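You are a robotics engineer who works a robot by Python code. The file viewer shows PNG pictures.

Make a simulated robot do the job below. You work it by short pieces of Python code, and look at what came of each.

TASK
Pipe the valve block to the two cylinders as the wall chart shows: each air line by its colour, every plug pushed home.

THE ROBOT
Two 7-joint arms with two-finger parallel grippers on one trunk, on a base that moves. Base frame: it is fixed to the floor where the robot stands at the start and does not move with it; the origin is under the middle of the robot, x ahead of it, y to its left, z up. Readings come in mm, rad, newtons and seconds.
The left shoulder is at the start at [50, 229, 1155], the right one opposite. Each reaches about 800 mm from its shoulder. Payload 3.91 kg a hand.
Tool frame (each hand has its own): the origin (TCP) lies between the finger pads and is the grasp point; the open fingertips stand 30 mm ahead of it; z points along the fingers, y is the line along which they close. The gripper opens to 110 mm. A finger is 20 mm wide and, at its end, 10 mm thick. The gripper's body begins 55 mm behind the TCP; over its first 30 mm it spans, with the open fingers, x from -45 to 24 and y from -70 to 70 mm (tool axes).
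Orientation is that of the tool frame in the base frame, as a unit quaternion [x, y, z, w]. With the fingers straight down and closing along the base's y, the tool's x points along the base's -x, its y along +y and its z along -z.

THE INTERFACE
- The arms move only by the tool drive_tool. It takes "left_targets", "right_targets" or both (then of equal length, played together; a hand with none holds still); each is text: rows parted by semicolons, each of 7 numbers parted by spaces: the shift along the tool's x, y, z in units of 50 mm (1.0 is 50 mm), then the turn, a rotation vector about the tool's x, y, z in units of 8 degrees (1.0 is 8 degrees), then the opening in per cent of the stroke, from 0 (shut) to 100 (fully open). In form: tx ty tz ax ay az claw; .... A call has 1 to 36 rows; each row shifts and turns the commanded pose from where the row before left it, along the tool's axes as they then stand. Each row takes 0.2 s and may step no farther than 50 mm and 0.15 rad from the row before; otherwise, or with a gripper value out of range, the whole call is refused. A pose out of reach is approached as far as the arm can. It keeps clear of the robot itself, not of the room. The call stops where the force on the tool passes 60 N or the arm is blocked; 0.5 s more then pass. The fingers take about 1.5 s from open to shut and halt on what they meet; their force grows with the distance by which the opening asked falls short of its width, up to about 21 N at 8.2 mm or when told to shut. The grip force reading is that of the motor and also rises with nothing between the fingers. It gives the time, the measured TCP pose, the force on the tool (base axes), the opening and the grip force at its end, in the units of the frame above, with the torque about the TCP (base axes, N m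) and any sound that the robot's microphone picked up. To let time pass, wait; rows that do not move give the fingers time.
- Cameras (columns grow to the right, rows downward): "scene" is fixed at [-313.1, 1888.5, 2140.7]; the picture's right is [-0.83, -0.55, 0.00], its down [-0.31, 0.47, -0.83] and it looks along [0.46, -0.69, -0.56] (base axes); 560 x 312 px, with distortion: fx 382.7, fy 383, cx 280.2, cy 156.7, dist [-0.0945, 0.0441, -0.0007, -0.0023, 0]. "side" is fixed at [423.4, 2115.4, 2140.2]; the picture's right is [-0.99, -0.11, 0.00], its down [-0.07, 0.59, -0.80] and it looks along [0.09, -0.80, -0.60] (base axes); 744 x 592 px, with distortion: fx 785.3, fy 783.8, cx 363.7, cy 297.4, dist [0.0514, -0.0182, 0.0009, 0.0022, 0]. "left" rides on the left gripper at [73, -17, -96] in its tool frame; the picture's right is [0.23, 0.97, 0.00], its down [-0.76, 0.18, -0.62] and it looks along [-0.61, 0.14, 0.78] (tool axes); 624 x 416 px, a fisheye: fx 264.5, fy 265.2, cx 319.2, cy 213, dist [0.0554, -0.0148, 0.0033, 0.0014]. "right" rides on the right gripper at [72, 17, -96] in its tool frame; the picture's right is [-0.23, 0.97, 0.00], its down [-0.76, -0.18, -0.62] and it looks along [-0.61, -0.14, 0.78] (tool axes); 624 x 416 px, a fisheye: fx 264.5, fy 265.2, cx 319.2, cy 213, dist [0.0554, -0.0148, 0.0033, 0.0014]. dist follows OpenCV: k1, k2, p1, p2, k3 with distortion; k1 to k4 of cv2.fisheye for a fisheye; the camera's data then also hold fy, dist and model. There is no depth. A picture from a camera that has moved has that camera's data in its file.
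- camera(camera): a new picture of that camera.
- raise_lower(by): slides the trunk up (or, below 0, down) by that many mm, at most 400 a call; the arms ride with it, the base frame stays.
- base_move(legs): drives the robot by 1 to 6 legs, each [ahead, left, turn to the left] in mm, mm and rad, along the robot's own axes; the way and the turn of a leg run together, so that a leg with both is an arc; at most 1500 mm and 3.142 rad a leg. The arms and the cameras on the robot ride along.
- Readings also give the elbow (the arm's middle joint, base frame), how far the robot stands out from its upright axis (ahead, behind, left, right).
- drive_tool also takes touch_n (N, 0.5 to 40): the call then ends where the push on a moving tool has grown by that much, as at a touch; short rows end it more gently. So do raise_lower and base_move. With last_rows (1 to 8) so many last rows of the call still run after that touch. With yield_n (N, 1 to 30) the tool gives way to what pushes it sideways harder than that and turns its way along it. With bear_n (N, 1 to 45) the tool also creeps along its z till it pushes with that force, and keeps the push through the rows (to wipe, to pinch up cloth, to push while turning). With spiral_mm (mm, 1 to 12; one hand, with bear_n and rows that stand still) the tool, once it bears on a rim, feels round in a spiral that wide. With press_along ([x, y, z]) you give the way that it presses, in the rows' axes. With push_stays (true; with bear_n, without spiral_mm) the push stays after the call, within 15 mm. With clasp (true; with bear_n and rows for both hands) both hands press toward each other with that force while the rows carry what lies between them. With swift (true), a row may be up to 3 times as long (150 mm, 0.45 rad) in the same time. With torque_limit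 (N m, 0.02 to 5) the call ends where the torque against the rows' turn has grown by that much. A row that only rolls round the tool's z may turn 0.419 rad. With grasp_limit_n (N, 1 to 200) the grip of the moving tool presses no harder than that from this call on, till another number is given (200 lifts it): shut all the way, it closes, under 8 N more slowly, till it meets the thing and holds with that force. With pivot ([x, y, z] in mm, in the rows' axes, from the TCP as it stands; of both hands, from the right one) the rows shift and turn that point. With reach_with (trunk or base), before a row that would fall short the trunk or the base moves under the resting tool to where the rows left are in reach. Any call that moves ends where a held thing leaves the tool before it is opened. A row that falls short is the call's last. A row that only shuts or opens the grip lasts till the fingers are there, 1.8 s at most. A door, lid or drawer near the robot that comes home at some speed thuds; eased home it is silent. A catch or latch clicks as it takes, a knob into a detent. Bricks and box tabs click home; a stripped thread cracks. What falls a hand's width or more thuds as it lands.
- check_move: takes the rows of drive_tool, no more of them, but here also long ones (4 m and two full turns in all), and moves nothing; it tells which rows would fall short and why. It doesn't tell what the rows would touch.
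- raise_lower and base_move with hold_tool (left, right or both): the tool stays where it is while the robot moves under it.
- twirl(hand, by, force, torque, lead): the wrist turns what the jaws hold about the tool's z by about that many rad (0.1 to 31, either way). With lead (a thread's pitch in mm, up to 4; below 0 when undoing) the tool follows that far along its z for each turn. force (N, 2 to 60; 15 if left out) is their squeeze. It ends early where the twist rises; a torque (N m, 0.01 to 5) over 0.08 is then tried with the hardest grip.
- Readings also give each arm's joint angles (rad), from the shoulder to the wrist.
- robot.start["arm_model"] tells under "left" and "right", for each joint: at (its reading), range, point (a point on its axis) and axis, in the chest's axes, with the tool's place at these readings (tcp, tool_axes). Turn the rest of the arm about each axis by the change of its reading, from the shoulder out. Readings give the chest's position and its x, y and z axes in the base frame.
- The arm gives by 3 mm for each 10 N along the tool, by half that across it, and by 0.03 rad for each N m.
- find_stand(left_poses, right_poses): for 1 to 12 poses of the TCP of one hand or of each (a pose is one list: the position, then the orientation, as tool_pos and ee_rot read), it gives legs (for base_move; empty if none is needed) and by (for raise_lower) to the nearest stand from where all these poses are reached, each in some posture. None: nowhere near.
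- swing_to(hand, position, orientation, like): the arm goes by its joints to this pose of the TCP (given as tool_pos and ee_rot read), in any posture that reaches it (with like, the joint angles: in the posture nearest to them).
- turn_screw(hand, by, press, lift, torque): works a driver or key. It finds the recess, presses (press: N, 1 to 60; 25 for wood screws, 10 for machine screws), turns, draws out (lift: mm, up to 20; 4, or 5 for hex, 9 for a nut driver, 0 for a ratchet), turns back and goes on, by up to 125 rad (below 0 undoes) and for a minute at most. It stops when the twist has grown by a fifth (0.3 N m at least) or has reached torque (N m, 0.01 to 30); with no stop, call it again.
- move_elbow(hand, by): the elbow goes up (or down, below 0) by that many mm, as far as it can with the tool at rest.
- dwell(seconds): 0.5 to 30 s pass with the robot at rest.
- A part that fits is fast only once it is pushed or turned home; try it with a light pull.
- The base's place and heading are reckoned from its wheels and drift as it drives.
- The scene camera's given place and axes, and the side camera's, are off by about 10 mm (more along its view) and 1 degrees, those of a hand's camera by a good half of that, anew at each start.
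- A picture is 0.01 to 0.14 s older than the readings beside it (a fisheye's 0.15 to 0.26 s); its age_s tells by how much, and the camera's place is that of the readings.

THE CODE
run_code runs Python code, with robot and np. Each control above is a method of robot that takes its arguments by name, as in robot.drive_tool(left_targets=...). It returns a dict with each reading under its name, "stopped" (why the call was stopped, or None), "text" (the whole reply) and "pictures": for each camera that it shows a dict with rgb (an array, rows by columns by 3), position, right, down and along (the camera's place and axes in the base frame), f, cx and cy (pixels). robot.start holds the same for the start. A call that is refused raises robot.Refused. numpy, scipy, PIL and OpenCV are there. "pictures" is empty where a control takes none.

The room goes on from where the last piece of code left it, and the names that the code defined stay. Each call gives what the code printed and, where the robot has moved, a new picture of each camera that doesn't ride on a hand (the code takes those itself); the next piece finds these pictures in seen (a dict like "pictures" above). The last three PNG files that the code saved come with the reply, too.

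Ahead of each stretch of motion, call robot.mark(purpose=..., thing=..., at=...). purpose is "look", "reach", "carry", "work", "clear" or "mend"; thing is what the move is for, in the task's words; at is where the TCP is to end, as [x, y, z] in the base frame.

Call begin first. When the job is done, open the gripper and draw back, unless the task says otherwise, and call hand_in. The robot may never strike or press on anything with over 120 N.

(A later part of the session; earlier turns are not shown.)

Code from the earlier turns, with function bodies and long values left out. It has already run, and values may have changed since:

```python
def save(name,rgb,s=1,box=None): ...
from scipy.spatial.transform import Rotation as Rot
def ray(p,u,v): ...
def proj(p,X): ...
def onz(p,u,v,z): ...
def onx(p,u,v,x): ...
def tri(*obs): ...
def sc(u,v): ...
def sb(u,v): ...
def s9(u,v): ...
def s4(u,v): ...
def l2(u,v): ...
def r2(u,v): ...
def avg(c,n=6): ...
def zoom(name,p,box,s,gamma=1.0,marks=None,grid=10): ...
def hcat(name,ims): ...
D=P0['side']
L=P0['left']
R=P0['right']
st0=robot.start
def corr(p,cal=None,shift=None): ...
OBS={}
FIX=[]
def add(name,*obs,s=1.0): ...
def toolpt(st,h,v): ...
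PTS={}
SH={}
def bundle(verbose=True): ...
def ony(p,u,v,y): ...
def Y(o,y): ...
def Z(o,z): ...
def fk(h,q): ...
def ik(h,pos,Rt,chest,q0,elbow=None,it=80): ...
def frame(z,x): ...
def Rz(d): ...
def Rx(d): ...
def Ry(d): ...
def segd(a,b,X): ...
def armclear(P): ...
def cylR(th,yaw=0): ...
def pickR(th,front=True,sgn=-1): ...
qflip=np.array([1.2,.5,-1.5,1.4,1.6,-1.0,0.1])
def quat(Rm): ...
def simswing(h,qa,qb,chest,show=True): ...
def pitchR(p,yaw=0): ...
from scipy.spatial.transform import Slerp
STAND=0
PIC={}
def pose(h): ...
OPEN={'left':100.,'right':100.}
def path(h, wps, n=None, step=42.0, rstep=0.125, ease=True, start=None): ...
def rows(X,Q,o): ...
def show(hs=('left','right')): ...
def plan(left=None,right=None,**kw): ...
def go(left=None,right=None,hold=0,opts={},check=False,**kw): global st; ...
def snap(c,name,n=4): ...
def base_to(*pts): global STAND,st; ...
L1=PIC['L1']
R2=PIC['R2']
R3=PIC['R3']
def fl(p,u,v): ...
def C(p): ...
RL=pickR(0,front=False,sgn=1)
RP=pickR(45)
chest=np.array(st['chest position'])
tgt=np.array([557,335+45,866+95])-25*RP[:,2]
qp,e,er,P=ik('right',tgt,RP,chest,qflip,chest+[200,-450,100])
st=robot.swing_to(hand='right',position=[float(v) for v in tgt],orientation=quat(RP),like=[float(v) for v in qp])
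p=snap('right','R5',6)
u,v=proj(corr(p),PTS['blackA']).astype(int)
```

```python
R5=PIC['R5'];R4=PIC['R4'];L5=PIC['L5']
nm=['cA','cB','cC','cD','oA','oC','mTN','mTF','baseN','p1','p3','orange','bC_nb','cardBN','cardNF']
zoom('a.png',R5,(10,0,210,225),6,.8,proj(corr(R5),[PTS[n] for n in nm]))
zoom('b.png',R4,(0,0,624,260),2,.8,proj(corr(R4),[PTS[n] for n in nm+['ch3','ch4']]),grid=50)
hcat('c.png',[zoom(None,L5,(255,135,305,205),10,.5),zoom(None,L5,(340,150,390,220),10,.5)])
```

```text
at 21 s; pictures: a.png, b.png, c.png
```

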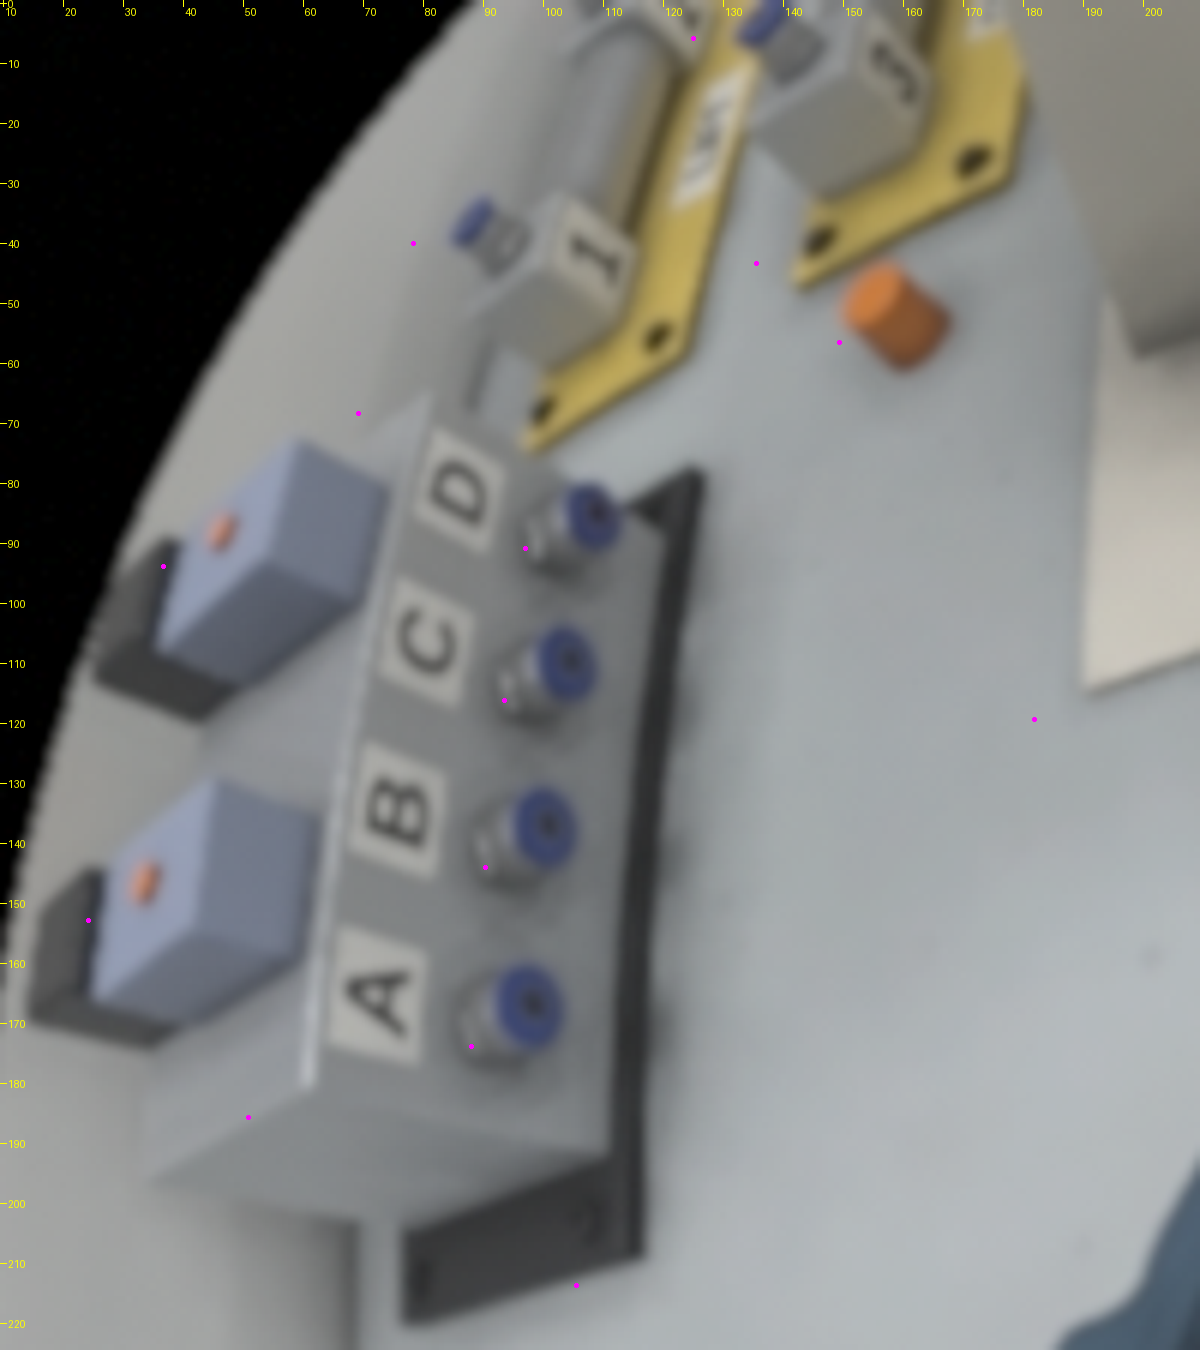

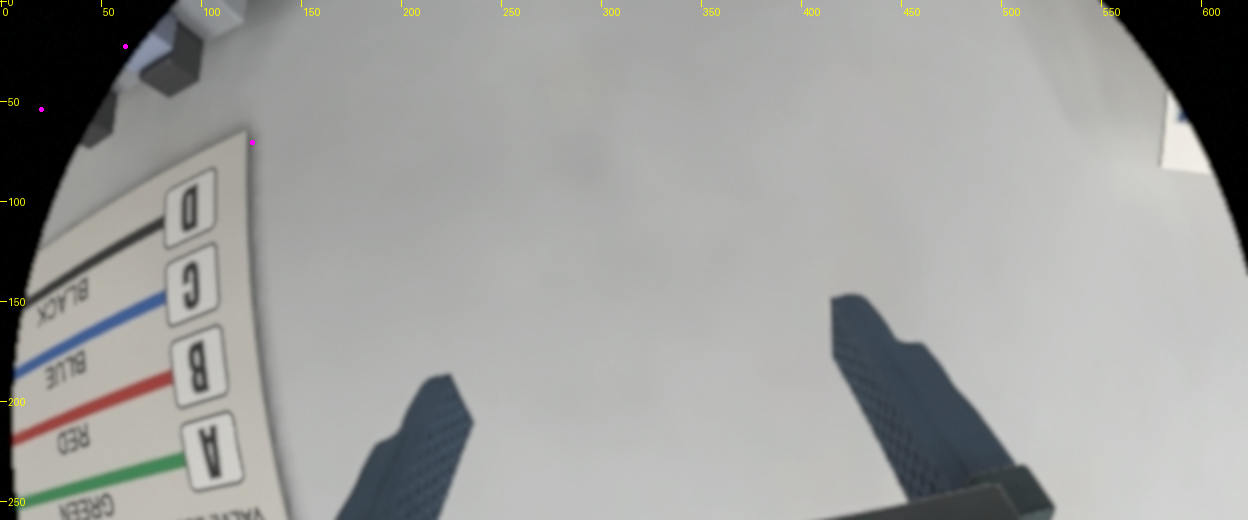

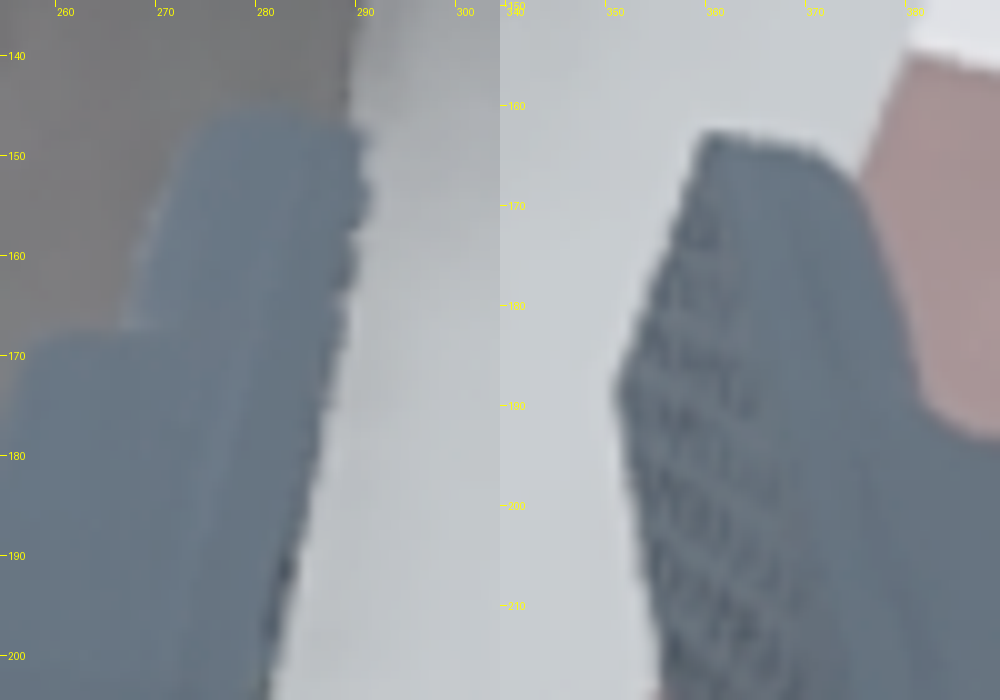

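```python
for n,u,v in [('cA',97.5,167.2),('cB',100.2,137.3),('cC',103.7,110),('cD',108,85.5),('oA',33.3,146.3),('oC',46,88),('mTN',60.5,181),('mTF',81,65),('baseN',115.5,208.5),('p1',87.5,36.3),('p3',135.5,2.5),('orange',158.5,52),('bC_nb',146,39),('bC_nf',171.7,26),('bL_nf',118.7,55.5),('bL_nb',100,67.5),('cardBN',190,115),('cardNF',349,69),('blackA',334,145.5)]:
    add(n,(R5,u,v))
add('blackB',(L5,332,132.5)); add('ch3',(R4,122.5,64))
# spray bar plate bolts/pin, for the left camera
add('pinA',(L5,241.5,146),sb(440,650),fl(L1,341,548)); add('boltS1',(L5,218.5,107),sb(397,636)); add('boltS2',(L5,280,118),sb(497,643))
for x,y,u,v in [(10,-20,291.3,147.3),(10,20,359.7,162.5),(-10,20,350.8,188.3)]: FIX.append((L5,toolpt(st,'left',[x,y,30]),u,v,0.8))
bundle()
def w2o(X,s=None):
    s=STAND if s is None else s; sh=SH[s]; c0=np.array([*st['robot x, y, heading'][:2],0.])
    return Rz(-sh[2])@(np.array(X,float)-[sh[0],sh[1],0]-c0)+c0
print(w2o(PTS['blackA']),w2o(PTS['blackB']))
for z in (866,870):
    print([onz(corr(L5),u,v,z).round(1) for u,v in [(325,156.5),(327.7,143),(334.5,119.3),(326.7,118.3),(342.3,120.7),(321,141),(336,144)]])
    print([onz(corr(R5),u,v,z).round(1) for u,v in [(329,121.7),(331.5,134.5),(336.3,158.5),(325.3,136),(338.7,134),(329.3,159.5),(343.3,157.3)]])
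```

```text
fix right [1.67 0.05]
cardFF left None [-0.7  -2.89]
greenA left None [ 0.31 -2.59]
ch3 right R3 [-0.34 -3.65]
ch4 side None [-0.33 -2.24]
ch4 right R3 [-0.09 -2.1 ]
rms 0.6044613567498114 {'scene': array([  1.74,   3.22, -21.43,   0.45,   0.4 ,  -0.97]), 'side': array([  5.99,   2.59, -12.63,  -0.29,   0.1 ,   0.23]), 'left': array([-1.15,  4.43, -9.2 , -0.63, -0.35, -0.28]), 'right': array([ 1.56, -0.61, -3.52,  0.25,  0.13, -0.47])} {1: array([-2.41,  2.99, -0.03]), 2: array([7.09, 6.71, 0.16])}
blackA [555.1 329.9 863.2]
blackB [553.9 871.7 863.3]
cardNF [524.7 245.7 862.8]
cardFF [ 525.2 -171.9  860.8]
cardTN [ 671.8  246.2 1121.3]
cardTF [ 670.5 -166.  1126.9]
cardBN [715.1 248.2 861.1]
orange [774.7 122.4 868.9]
greenA [ 533.1 -336.8  861. ]
greenB [ 529.8 -870.9  864.8]
redA [ 932.  -257.3  867.1]
redB [ 933.4 -786.2  869.7]
blueA [708.7 629.8 863.7]
blueB [ 710.2 1169.   864.5]
ch1 [ 981.4  288.8 1298.7]
ch2 [ 982.2 -132.  1297.2]
ch3 [981.4 291.6 997. ]
ch4 [ 977.9 -125.5 1000.4]
nut [659.9 762.4 868.4]
corner [ 498.1 -995.   858.6]
p1 [912.   41.3 919.3]
p2 [911.8 -77.7 921. ]
p3 [796.9  41.5 920.2]
p4 [796.3 -76.1 922.2]
cA [835.3 294.8 901.5]
cB [835.8 254.6 901.3]
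cC [835.3 214.9 902.1]
cD [835.  175.6 902.9]
oA [876.5 275.2 975.4]
oC [876.4 195.5 975.5]
bL_far [ 875.6 -106.   868.6]
bC_nb [812.9  70.7 866.2]
bL_nf [876.5  70.7 865.7]
bL_nb [928.3  70.2 865.8]
bC_nf [760.3  70.9 865.7]
mTN [853.  315.6 943.6]
mTF [852.3 155.  945.1]
baseN [846.7 339.1 862. ]
pinA [629.7 891.2 886.7]
boltS1 [657.8 865.9 869.2]
boltS2 [601.8 866.1 870.2]
[547.16 322.08 863.21] [547.58 863.85 863.3 ]
[array([548.4, 888.3, 866. ]), array([549.2, 874.2, 866. ]), array([548.9, 850.5, 866. ]), array([555.8, 851.2, 866. ]), array([541.9, 850.1, 866. ]), array([555.7, 873.6, 866. ]), array([541.6, 873.4, 866. ])]
[array([548.1, 297. , 866. ]), array([547.9, 310.9, 866. ]), array([547.5, 335.5, 866. ]), array([554. , 311.1, 866. ]), array([541.1, 311.8, 866. ]), array([554. , 335.2, 866. ]), array([540.9, 335.6, 866. ])]
[array([548.9, 886.3, 870. ]), array([549.7, 872.4, 870. ]), array([549.4, 849.2, 870. ]), array([556.1, 849.9, 870. ]), array([542.5, 848.8, 870. ]), array([556. , 871.9, 870. ]), array([542.2, 871.6, 870. ])]
[array([547.9, 299. , 870. ]), array([547.7, 312.6, 870. ]), array([547.3, 336.9, 870. ]), array([553.7, 312.9, 870. ]), array([541. , 313.5, 870. ]), array([553.8, 336.5, 870. ]), array([540.8, 337. , 870. ])]
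at 21 s; pictures: none, as the robot has not moved
```

```python
robot.mark(purpose='reach',thing='black air line',at=[549,860,890])
go(left=[([549,860,859+30+20],RL,30)],right=[([547.7,338.6,859+28.3+20],RP,30)],n=7,hold=1)
L6=snap('left','L6',6);R6=snap('right','R6',6)
hcat('a.png',[zoom(None,L6,(270,80,380,210),7,.6),zoom(None,R6,(270,90,380,220),7,.6)])
zoom('b.png',R6,(0,60,200,260),6,.8,proj(C(R6),[PTS[n] for n in nm]))
zoom('c.png',L6,(0,0,400,250),3,.7,proj(C(L6),[PTS[n] for n in ['pinA','boltS1','boltS2']]),grid=20)
```

```text
t 23.3 stopped None base [148.9, 614.8, 0.003] chest [148.7, 615.5, 1272.4]
left [548.1, 857.7, 912.4] z [ 0. -0. -1.] F [0.7, 0.2, -0.4] w 30.6 g 0.1 q [1.538, 0.888, -2.11, 1.892, -1.789, 1.045, -0.496] el [409.4, 1072.4, 1255.1]
right [547.3, 337.9, 905.7] z [-0.   -0.71 -0.71] F [-0.3, 0.7, -0.4] w 29.6 g 0.0 q [1.466, 0.499, -2.229, 1.723, 1.164, -1.667, -0.178] el [476.3, 251.5, 1228.9]
left joints allow a turn about the tool's z of: [2.443, -3.491] | right joints allow a turn about the tool's z of: [3.316, -2.793]
at 23 s; pictures: scene, side, a.png, b.png, c.png
```

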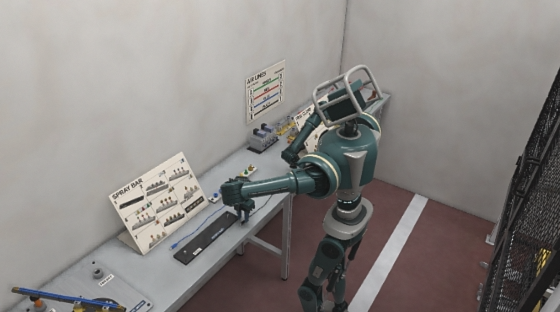

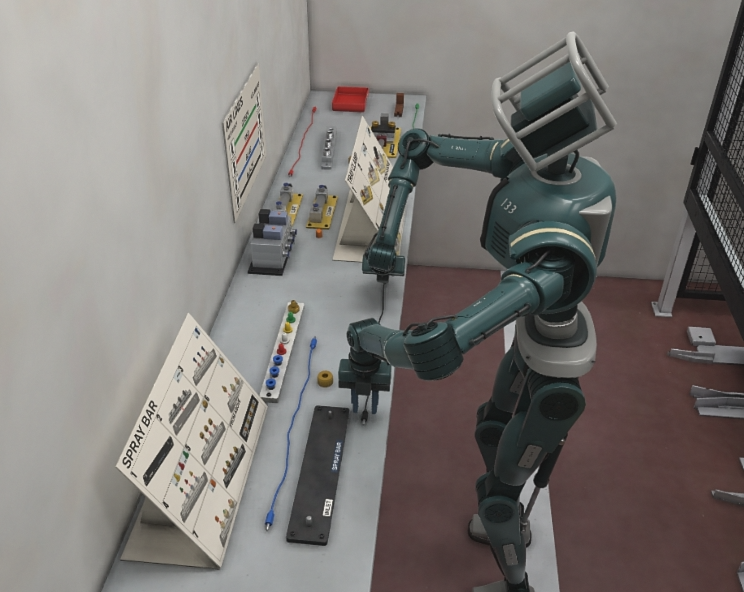

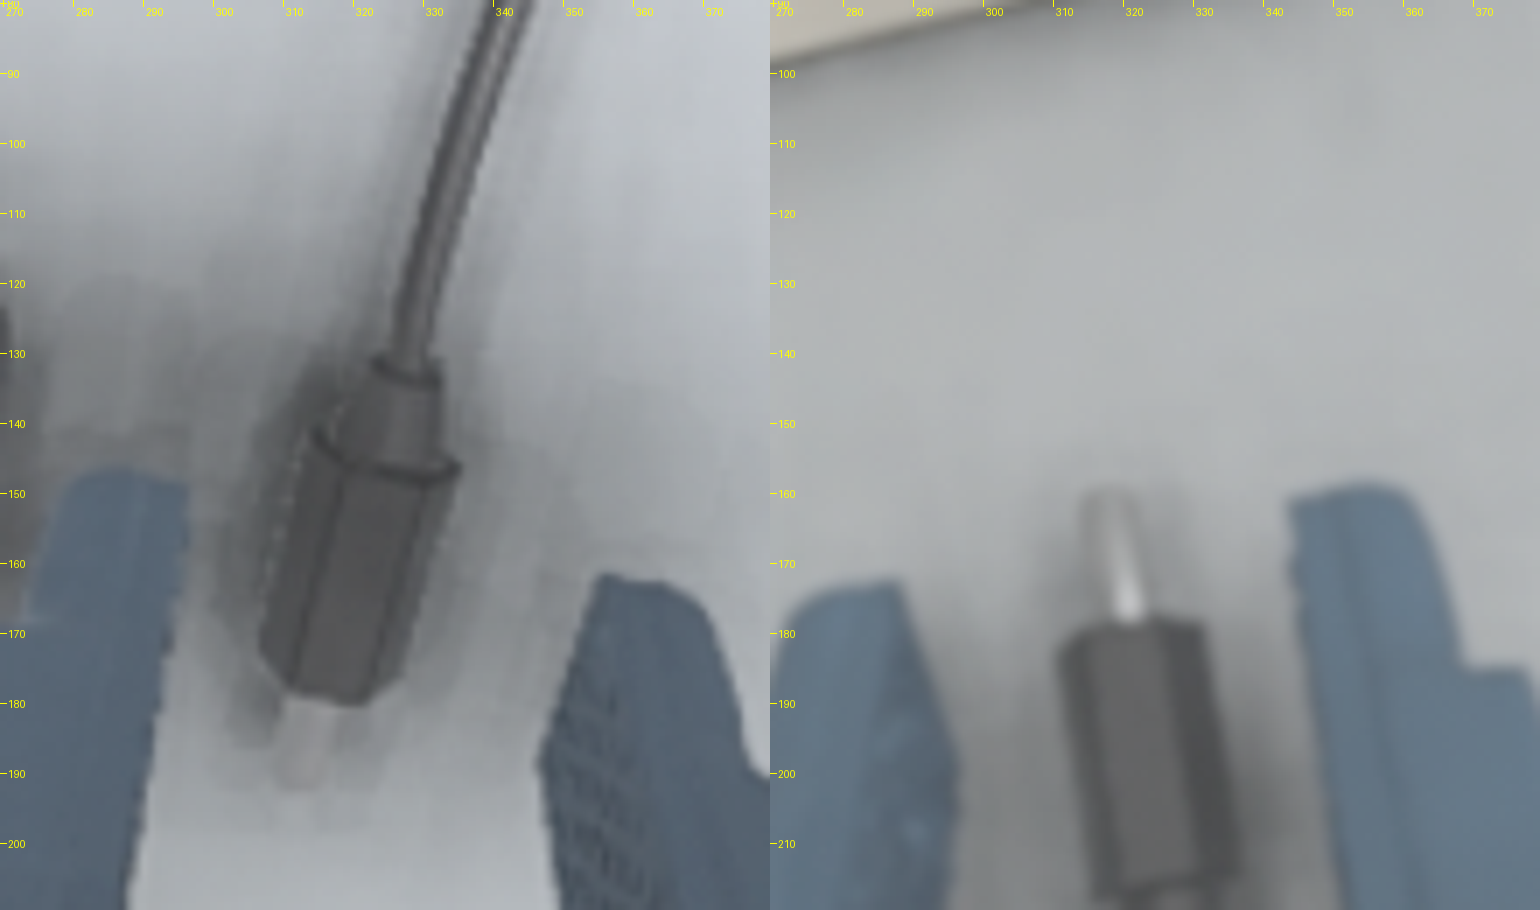

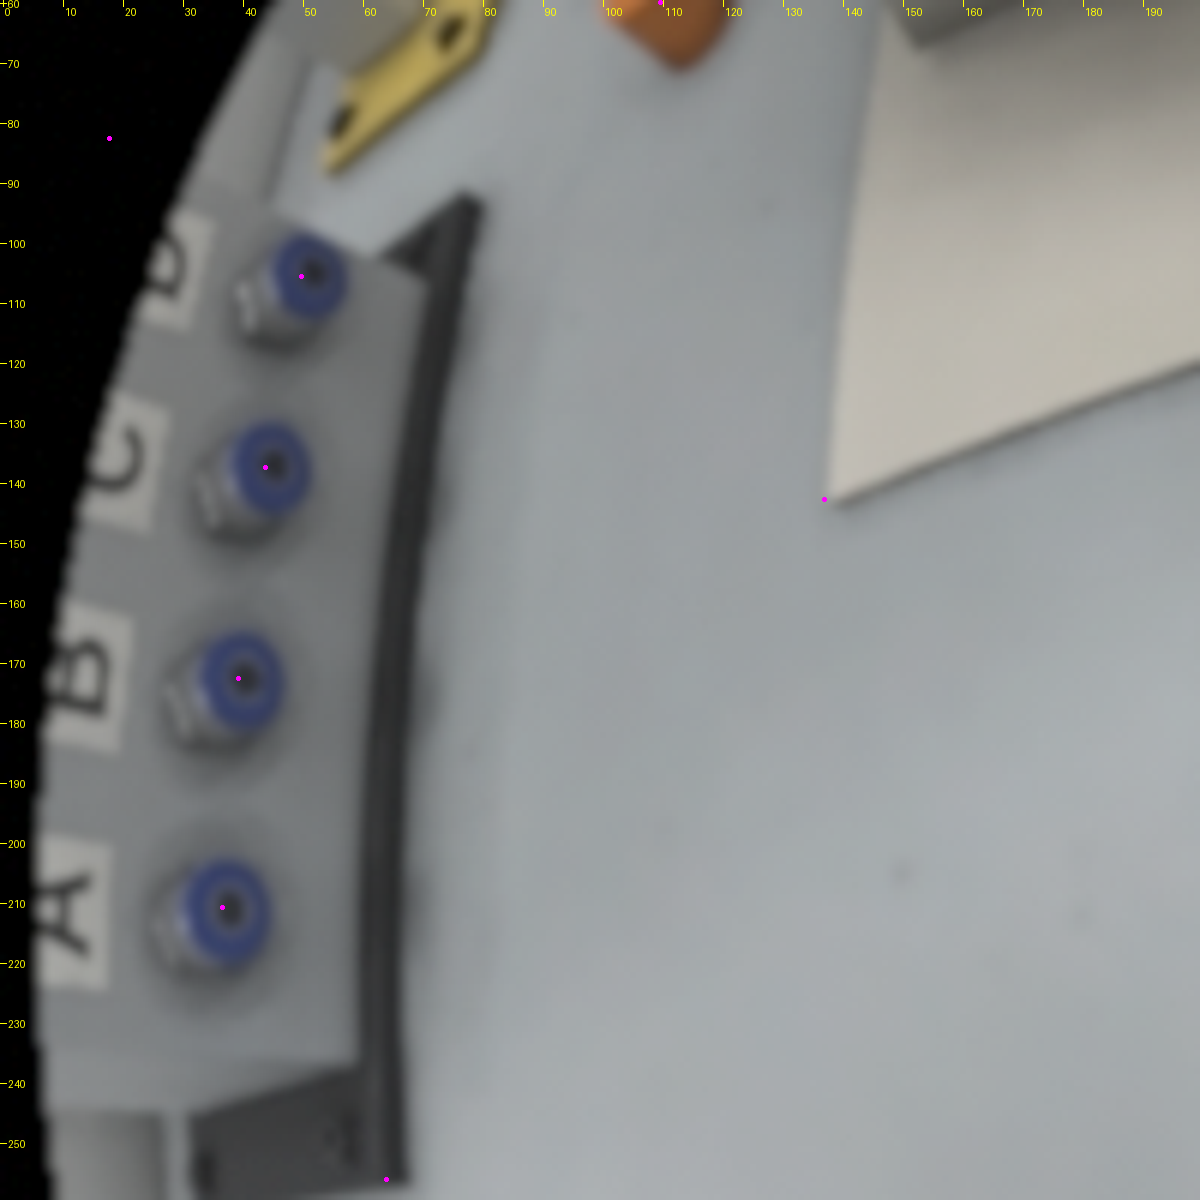

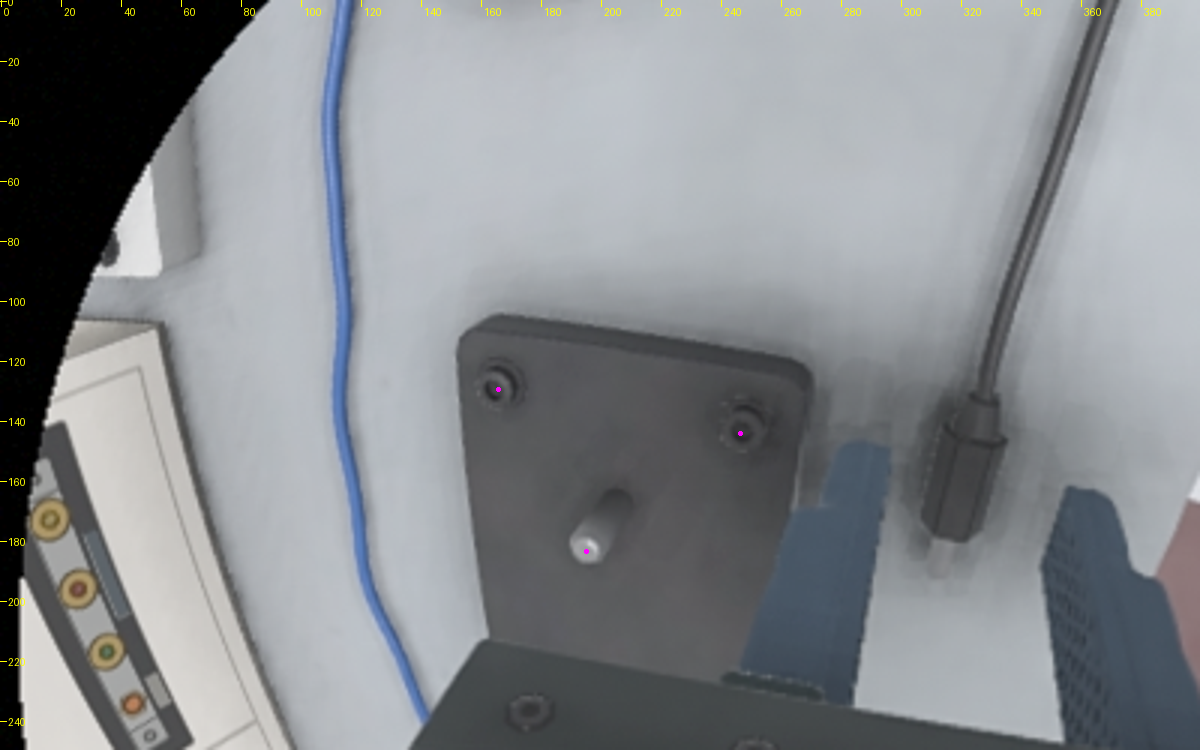

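```python
for n,u,v in [('cA',37,211.3),('cB',39.5,172.7),('cC',44.3,137.3),('cD',50.8,105.3),('baseN',64,257),('cardBN',137,143.5),('bL_nf',74.3,64.7),('bL_nb',56,80)]: add(n,(R6,u,v))
for n,u,v,a,b in [('hA',37.7,210.8,98.3,166.7),('hB',40.2,172.3,100.7,136.8),('hC',45,137,104.5,109.3),('hD',51.7,104.7,108.7,84.8)]: add(n,(R6,u,v),(R5,a,b),s=.5)
add('pinA',(L6,194.5,182.5));add('boltS1',(L6,165,129));add('boltS2',(L6,246.5,144))
add('Lf',(L6,315.6,179.8),(L5,328.4,145.9),s=.5); add('Lr',(L6,324.3,147.3),(L5,334.3,121.3),s=.5)
add('Rf',(R6,320.3,178.3),(R5,331.8,133.3),s=.5); add('Rr',(R6,325.3,216),(R5,336,157.3),s=.5)
for x,y,u,v in [(10,-15.3,296.5,148.7),(10,15.3,355.3,161.3),(-10,15.3,346.3,188.3)]: FIX.append((L6,toolpt(st,'left',[x,y,30]),u,v,0.8))
for x,y,u,v in [(10,-14.8,288,172),(-10,-14.8,296.7,199.3),(10,14.8,343,160.7)]: FIX.append((R6,toolpt(st,'right',[x,y,30]),u,v,0.8))
bundle(False)
for n in ('Lf','Lr','Rf','Rr','hA','hB','hC','hD'): print(n,PTS[n],w2o(PTS[n]))
print(robot.camera(camera='left')['text'])
```

```text
fix left [-0.44  1.67]
fix right [ 2.45 -0.84]
fix right [3.51 0.26]
fix left [ 2.28 -0.53]
fix left [-4.16 -1.83]
fix left [-4.69 -0.77]
fix right [-3.17 -0.37]
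cardFF left None [-0.71 -2.76]
greenA left None [ 0.19 -2.56]
ch3 right R3 [-0.28 -3.4 ]
ch4 side None [-0.35 -2.33]
ch4 right R3 [-0.06 -2.11]
rms 0.7891462149886861 {'scene': array([  2.1 ,   2.34, -21.85,   0.43,   0.36,  -0.92]), 'side': array([  6.84,   0.06, -14.95,  -0.37,   0.07,   0.24]), 'left': array([-1.67,  3.79, -8.85, -0.74, -0.25, -0.26]), 'right': array([ 0.02, -1.16, -4.71,  0.07,  0.35, -0.35])} {1: array([-2.17,  3.22, -0.04]), 2: array([7.4 , 7.54, 0.19])}
Lf [553.54 887.82 861.31] [547.02 878.96 861.31]
Lr [553.43 864.41 856.66] [546.82 855.55 856.66]
Rf [555.51 320.48 870.03] [547.11 311.61 870.03]
Rr [556.06 344.13 868.85] [547.74 335.26 868.85]
hA [833.57 295.76 901.85] [825.08 285.97 901.85]
hB [834.56 255.2  901.45] [825.94 245.42 901.45]
hC [833.4  215.69 901.97] [824.65 205.91 901.97]
hD [836.33 173.52 900.31] [827.44 163.73 900.31]
taken
at 23 s; pictures: none, as the robot has not moved
```

```python
r=robot.camera(camera='left');print({k:v for k,v in r.items() if k!='pictures'});print(r['pictures']['left']['position'],L6['position'],r['pictures']['left']['age_s'])
L7=snap('left','L7',6);R7=snap('right','R7',6)
hcat('a.png',[zoom(None,L7,(270,80,380,210),7,.6),zoom(None,R7,(270,110,380,240),7,.6)])
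print(np.abs(L7['rgb'].astype(int)-L6['rgb']).mean(),np.abs(R7['rgb'].astype(int)-R6['rgb']).mean())
```

```text
{'stopped': None, 'text': 'taken', 'taken': ''}
[ 564.5  784.8 1008.5] [ 564.5  784.8 1008.5] 0.223
0.6892322587935569 4.1480201655982905
at 23 s; pictures: a.png
```

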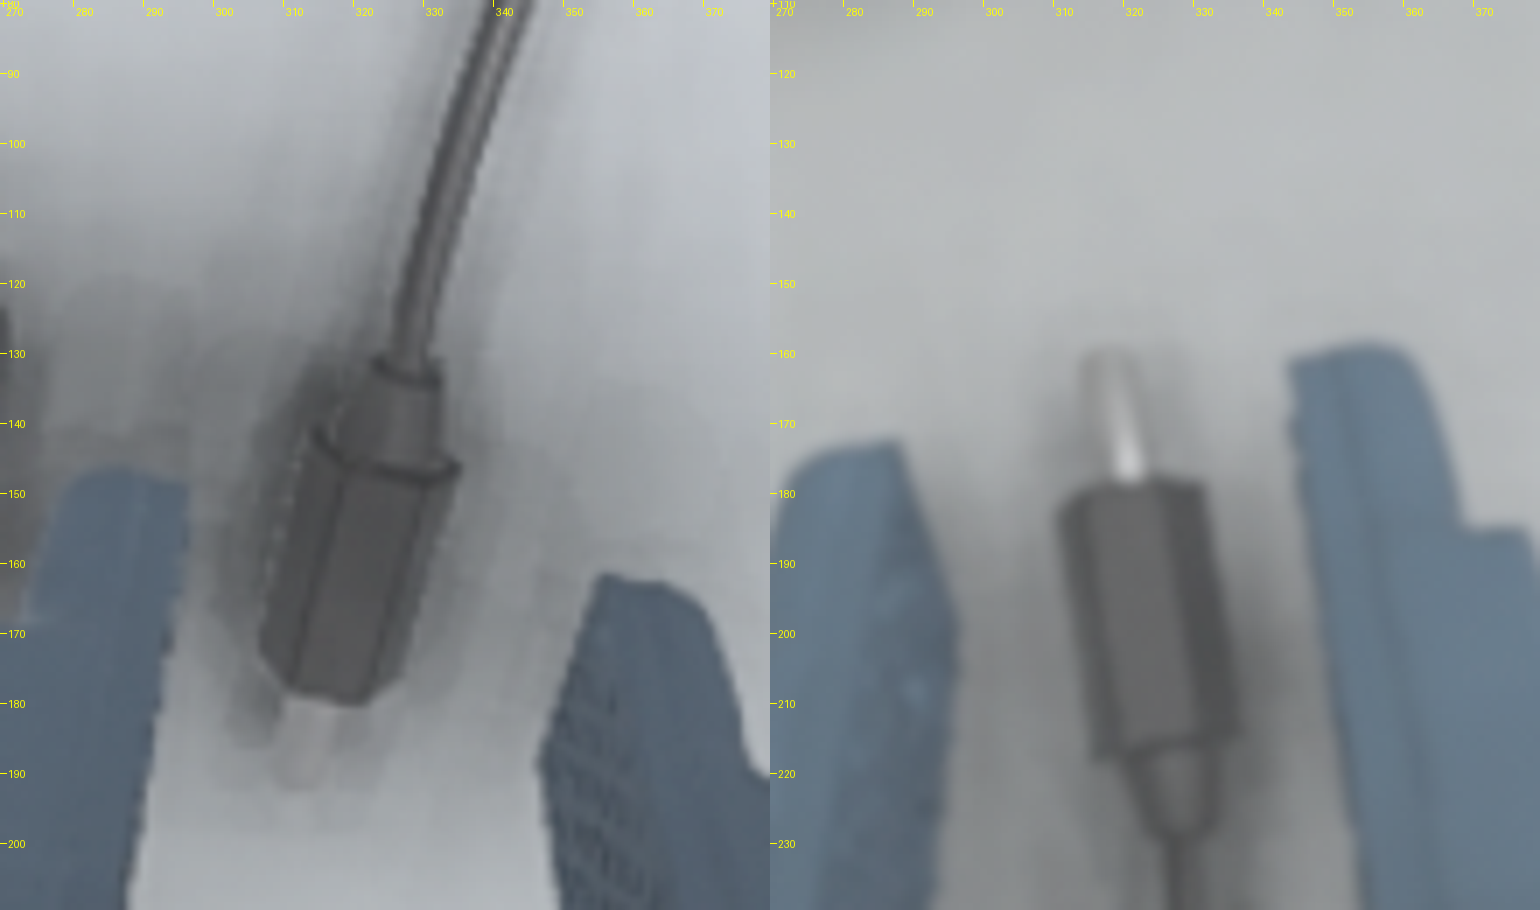

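```python
st=robot.dwell(seconds=0.5);show()
L7=snap('left','L7',6);R7=snap('right','R7',6)
hcat('a.png',[zoom(None,L7,(270,80,380,210),7,.6),zoom(None,R7,(270,110,380,240),7,.6)])
```

```text
t 23.8 stopped None base [148.9, 614.8, 0.003] chest [148.7, 615.6, 1272.4]
left [548.2, 857.6, 912.6] z [ 0. -0. -1.] F [-0.5, 0.3, -0.5] w 30.6 g 0.1 q [1.538, 0.888, -2.11, 1.892, -1.789, 1.045, -0.496] el [409.4, 1072.4, 1255.1]
right [547.4, 338.0, 905.9] z [-0.   -0.71 -0.71] F [-0.2, -0.5, 0.3] w 29.6 g 0.0 q [1.466, 0.499, -2.229, 1.723, 1.164, -1.667, -0.178] el [476.3, 251.5, 1228.9]
at 24 s; pictures: scene, side, a.png
```

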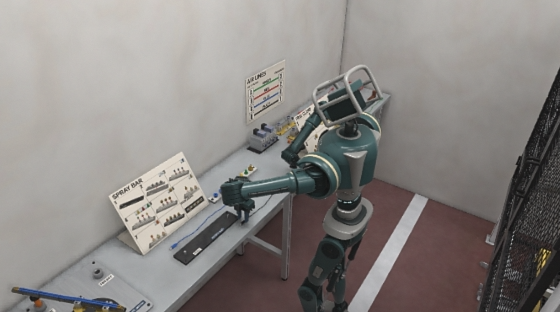

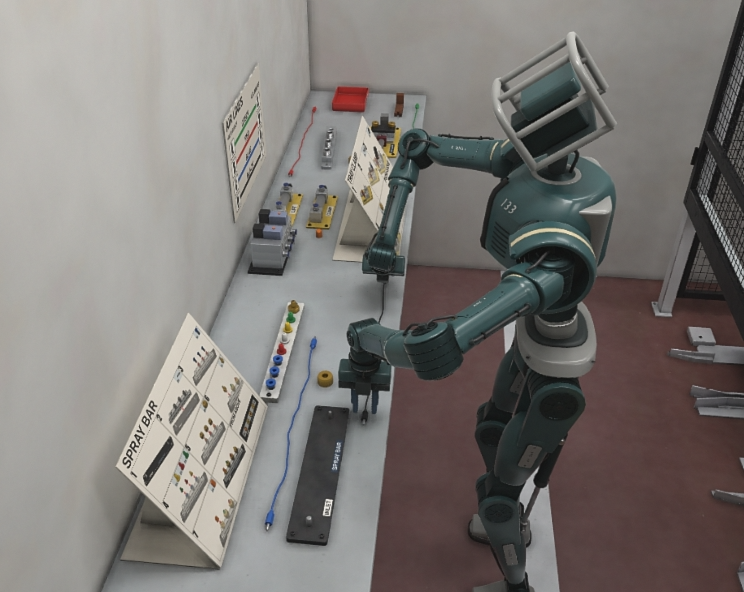

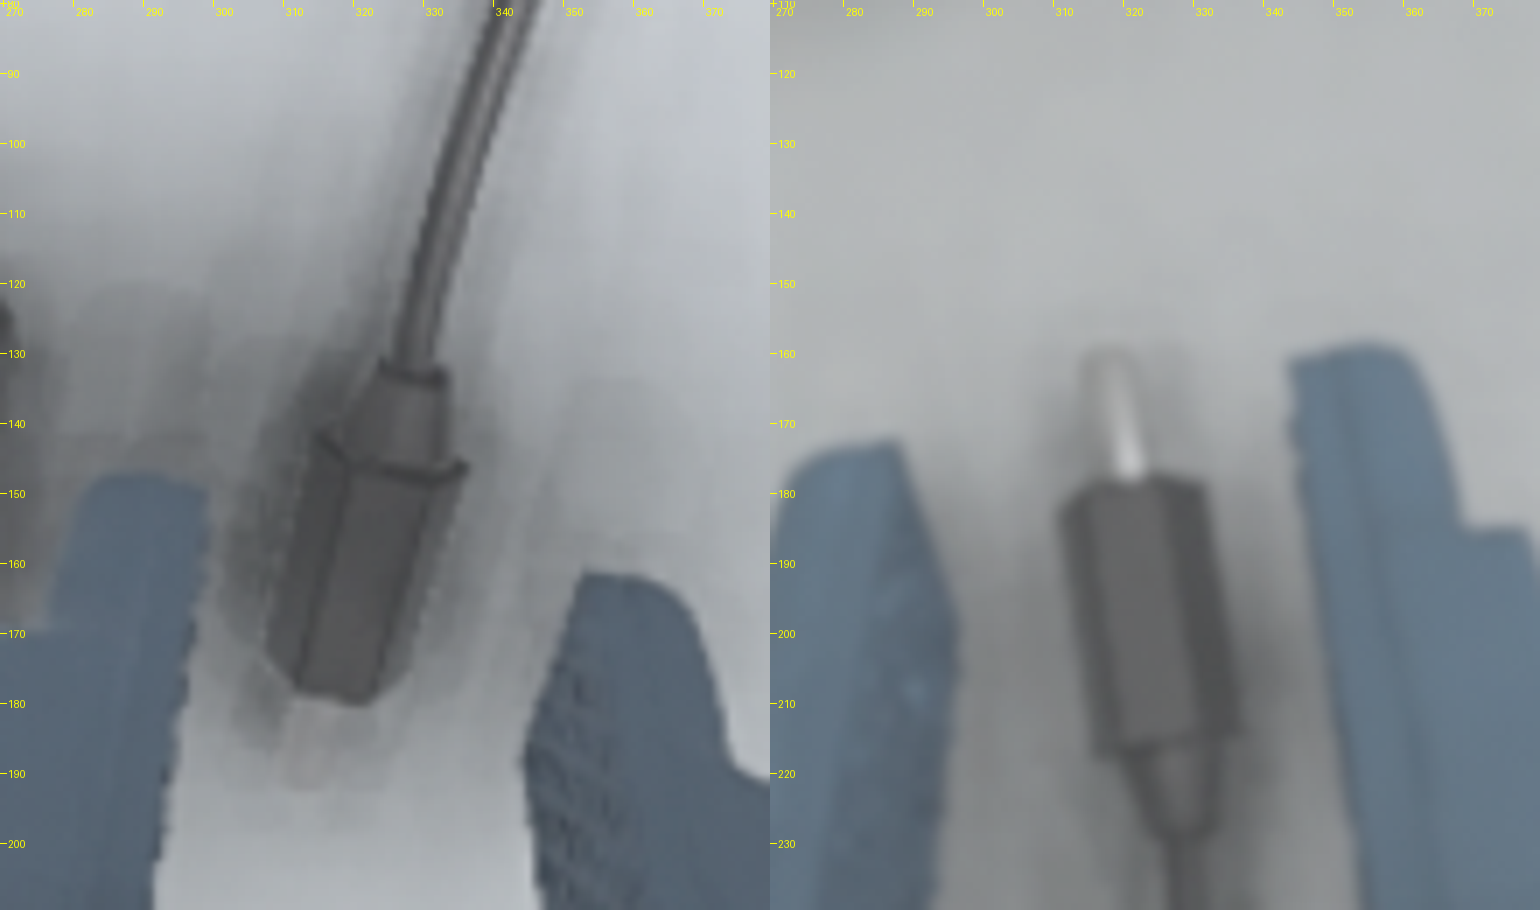

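```python
FIX=FIX[:14]
def addfingers(P,l,s=0.8):
    h=P['cam']; w=P['st'][h+'_width']/2+0.6
    for x,sg,u,v in l: FIX.append((P,toolpt(P['st'],h,[x,sg*w,30]),u,v,s))
keep=FIX[8:11]; FIX=[]
L['st']=st0;R['st']=st0
addfingers(L,[(10,-1,232.3,137),(-10,-1,230.3,166),(10,1,412.5,175.5),(-10,1,401.3,199.5)])
addfingers(R,[(10,-1,224.5,186.5),(-10,-1,236.2,211.2),(10,1,415,147.3),(-10,1,416.3,178.3)])
FIX+=keep
addfingers(L5,[(10,-1,291.3,147.3),(10,1,359.7,162.5),(-10,1,350.8,188.3)])
addfingers(L7,[(10,-1,299,149.3),(10,1,352.7,160.8),(-10,1,344,188)])
addfingers(R7,[(10,-1,288,172),(-10,-1,296.7,199.3),(10,1,343,160.7)])
for n in OBS: OBS[n]=[((L7,o[1]+.8,o[2],o[3]) if o[0] is L6 else o) for o in OBS[n]]
for n in ('ch3','ch4'): OBS[n]=[o for o in OBS[n] if o[0] is not R3]
bundle(False)
for n in ('Lf','Lr','Rf','Rr','hA','hB','hC','hD'): print(n,PTS[n],w2o(PTS[n]))
for z in (868,871,874):
    print([onz(corr(L7),u,v,z).round(1) for u,v in [(316.4,179.8),(325.1,147.3)]],[onz(corr(R7),u,v,z).round(1) for u,v in [(320.3,178.3),(325.3,216)]])
```

```text
fix right [ 2.48 -0.61]
fix right [3.45 0.28]
fix left [-1.6  -0.71]
fix right [-1.57 -0.84]
fix right [-2.13 -0.47]
cardFF left None [-0.56 -2.6 ]
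greenA left None [ 0.33 -2.44]
Lr left L5 [0.97 0.26]
rms 0.6189662199279362 {'scene': array([  1.68,   1.51, -21.41,   0.41,   0.38,  -0.93]), 'side': array([  7.1 ,  -1.1 , -13.84,  -0.4 ,   0.07,   0.2 ]), 'left': array([ -2.07,   4.34, -11.04,  -0.67,  -0.14,  -0.23]), 'right': array([-0.29, -0.9 , -5.94,  0.1 ,  0.4 , -0.3 ])} {1: array([-1.42,  3.89, -0.07]), 2: array([6.46, 8.45, 0.2 ])}
Lf [552.55 887.43 863.75] [547.03 877.56 863.75]
Lr [552.48 863.93 859.48] [546.87 854.06 859.48]
Rf [554.57 321.9  871.67] [547.03 312.02 871.67]
Rr [555.14 345.47 870.37] [547.69 335.59 870.37]
hA [832.41 296.88 902.97] [824.77 286.01 902.97]
hB [833.34 256.37 902.6 ] [825.56 245.5  902.6 ]
hC [832.12 216.91 903.14] [824.2  206.04 903.14]
hD [834.98 174.8  901.51] [826.91 163.92 901.51]
[array([547.3, 875. , 868. ]), array([547.6, 850.3, 868. ])] [array([547.3, 311.2, 868. ]), array([548. , 335.4, 868. ])]
[array([547.7, 873.2, 871. ]), array([548. , 848.9, 871. ])] [array([547., 312., 871.]), array([547.6, 335.8, 871. ])]
[array([548.1, 871.3, 874. ]), array([548.4, 847.6, 874. ])] [array([546.6, 312.8, 874. ]), array([547.3, 336.1, 874. ])]
at 24 s; pictures: none, as the robot has not moved
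```

```python
def lin(h,pts,Rt=None,op=None):
    # explicit row points (base frame), orientation blended over the first rows
    p0,R0=pose(h); X=np.array([p0]+[np.array(p,float) for p in pts]); n=len(pts)
    Rt=R0 if Rt is None else Rt
    Q=Slerp([0,1],Rot.from_matrix([R0,Rt]))(np.clip(np.arange(n+1)/min(3,n),0,1))
    o=np.full(n+1,OPEN[h]) if op is None else np.r_[OPEN[h],np.broadcast_to(np.array(op,float)/1.1,(n,))]
    OPEN[h]=o[-1]
    return rows(X,Q,o)
hs=[15,10,6,4,3,2,1,0,-1,-2,-3,-4]
st=robot.drive_tool(left_targets=lin('left',[[547.8,858,859+30+h] for h in hs],RL),right_targets=lin('right',[[547.3,340,859+28.3+h] for h in hs],RP),touch_n=3);show()
print(toolpt(st,'left',[0,0,30]),toolpt(st,'right',[-10,0,30]))
```

```text
t 25.9 stopped stopped in row 7 (left hand): the force on the tool changed by as much as was asked; the commanded pose now lies on the row's line, as far along as the tool got base [148.9, 614.8, 0.003] chest [148.6, 615.6, 1272.4]
left [546.1, 858.2, 889.5] z [ 0.  0. -1.] F [-0.4, -0.3, 1.2] w 30.6 g 0.1 q [1.487, 0.867, -2.119, 1.855, -1.824, 1.005, -0.497] el [410.2, 1070.3, 1244.8]
right [545.6, 341.1, 889.9] z [ 0.   -0.7  -0.71] F [-0.1, -0.2, 0.1] w 29.6 g 0.0 q [1.429, 0.482, -2.232, 1.688, 1.145, -1.644, -0.169] el [474.6, 257.4, 1221.5]
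left joints allow a turn about the tool's z of: [2.443, -3.491] | right joints allow a turn about the tool's z of: [3.491, -2.793] | stopped in row 7 (left hand): the force on the tool changed by as much as was asked; the commanded pose now lies on the row's line, as far along as the tool got
[546.14 858.24 859.5 ] [545.77 327.1  861.55]
at 26 s; pictures: scene, side
```

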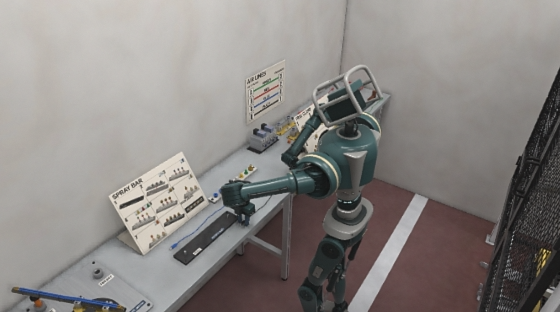

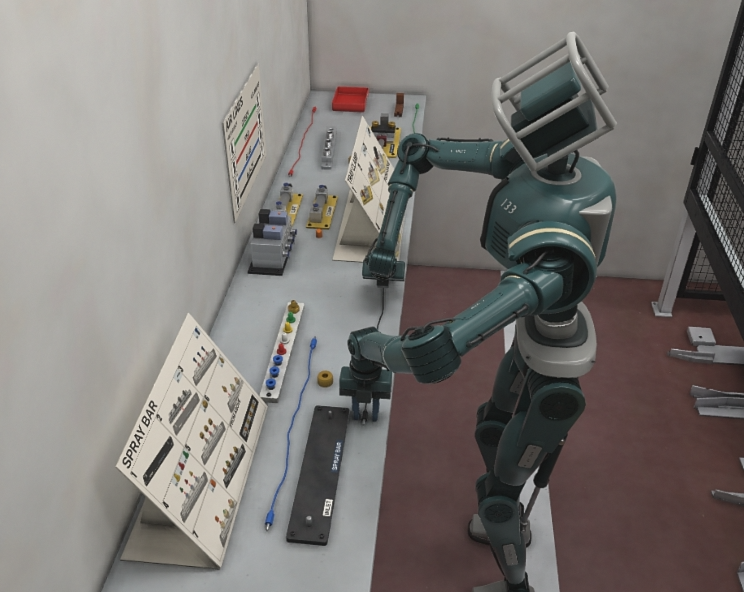

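```python
TZ=859.5
st=robot.drive_tool(left_targets=lin('left',[[547.6,858.2,890.2]]*5,None,[30,20,0,0,0]),right_targets=lin('right',[[547.2,340.5,888.7]]*5,None,[30,20,0,0,0]));show()
print(toolpt(st,'left',[0,0,30]),toolpt(st,'right',[-10,0,30]))
L8=snap('left','L8',6);R8=snap('right','R8',6)
hcat('a.png',[zoom(None,L8,(270,110,370,240),7,.6),zoom(None,R8,(270,130,370,260),7,.6)])
```

```text
t 27.4 stopped None base [148.9, 614.8, 0.003] chest [148.7, 615.6, 1272.4]
left [547.7, 857.6, 889.8] z [ 0.  0. -1.] F [-0.5, 0.5, -0.3] w 14.0 g 20.9 q [1.485, 0.864, -2.117, 1.85, -1.82, 1.005, -0.501] el [409.3, 1068.1, 1248.3]
right [548.6, 338.7, 889.4] z [ 0.   -0.7  -0.71] F [-0.1, 0.4, 0.4] w 13.8 g 21.1 q [1.426, 0.48, -2.231, 1.676, 1.143, -1.641, -0.176] el [474.6, 257.4, 1221.5]
left joints allow a turn about the tool's z of: [2.443, -3.491] | right joints allow a turn about the tool's z of: [3.491, -2.793]
[547.74 857.64 859.8 ] [548.77 324.7  861.05]
at 27 s; pictures: scene, side, a.png
```

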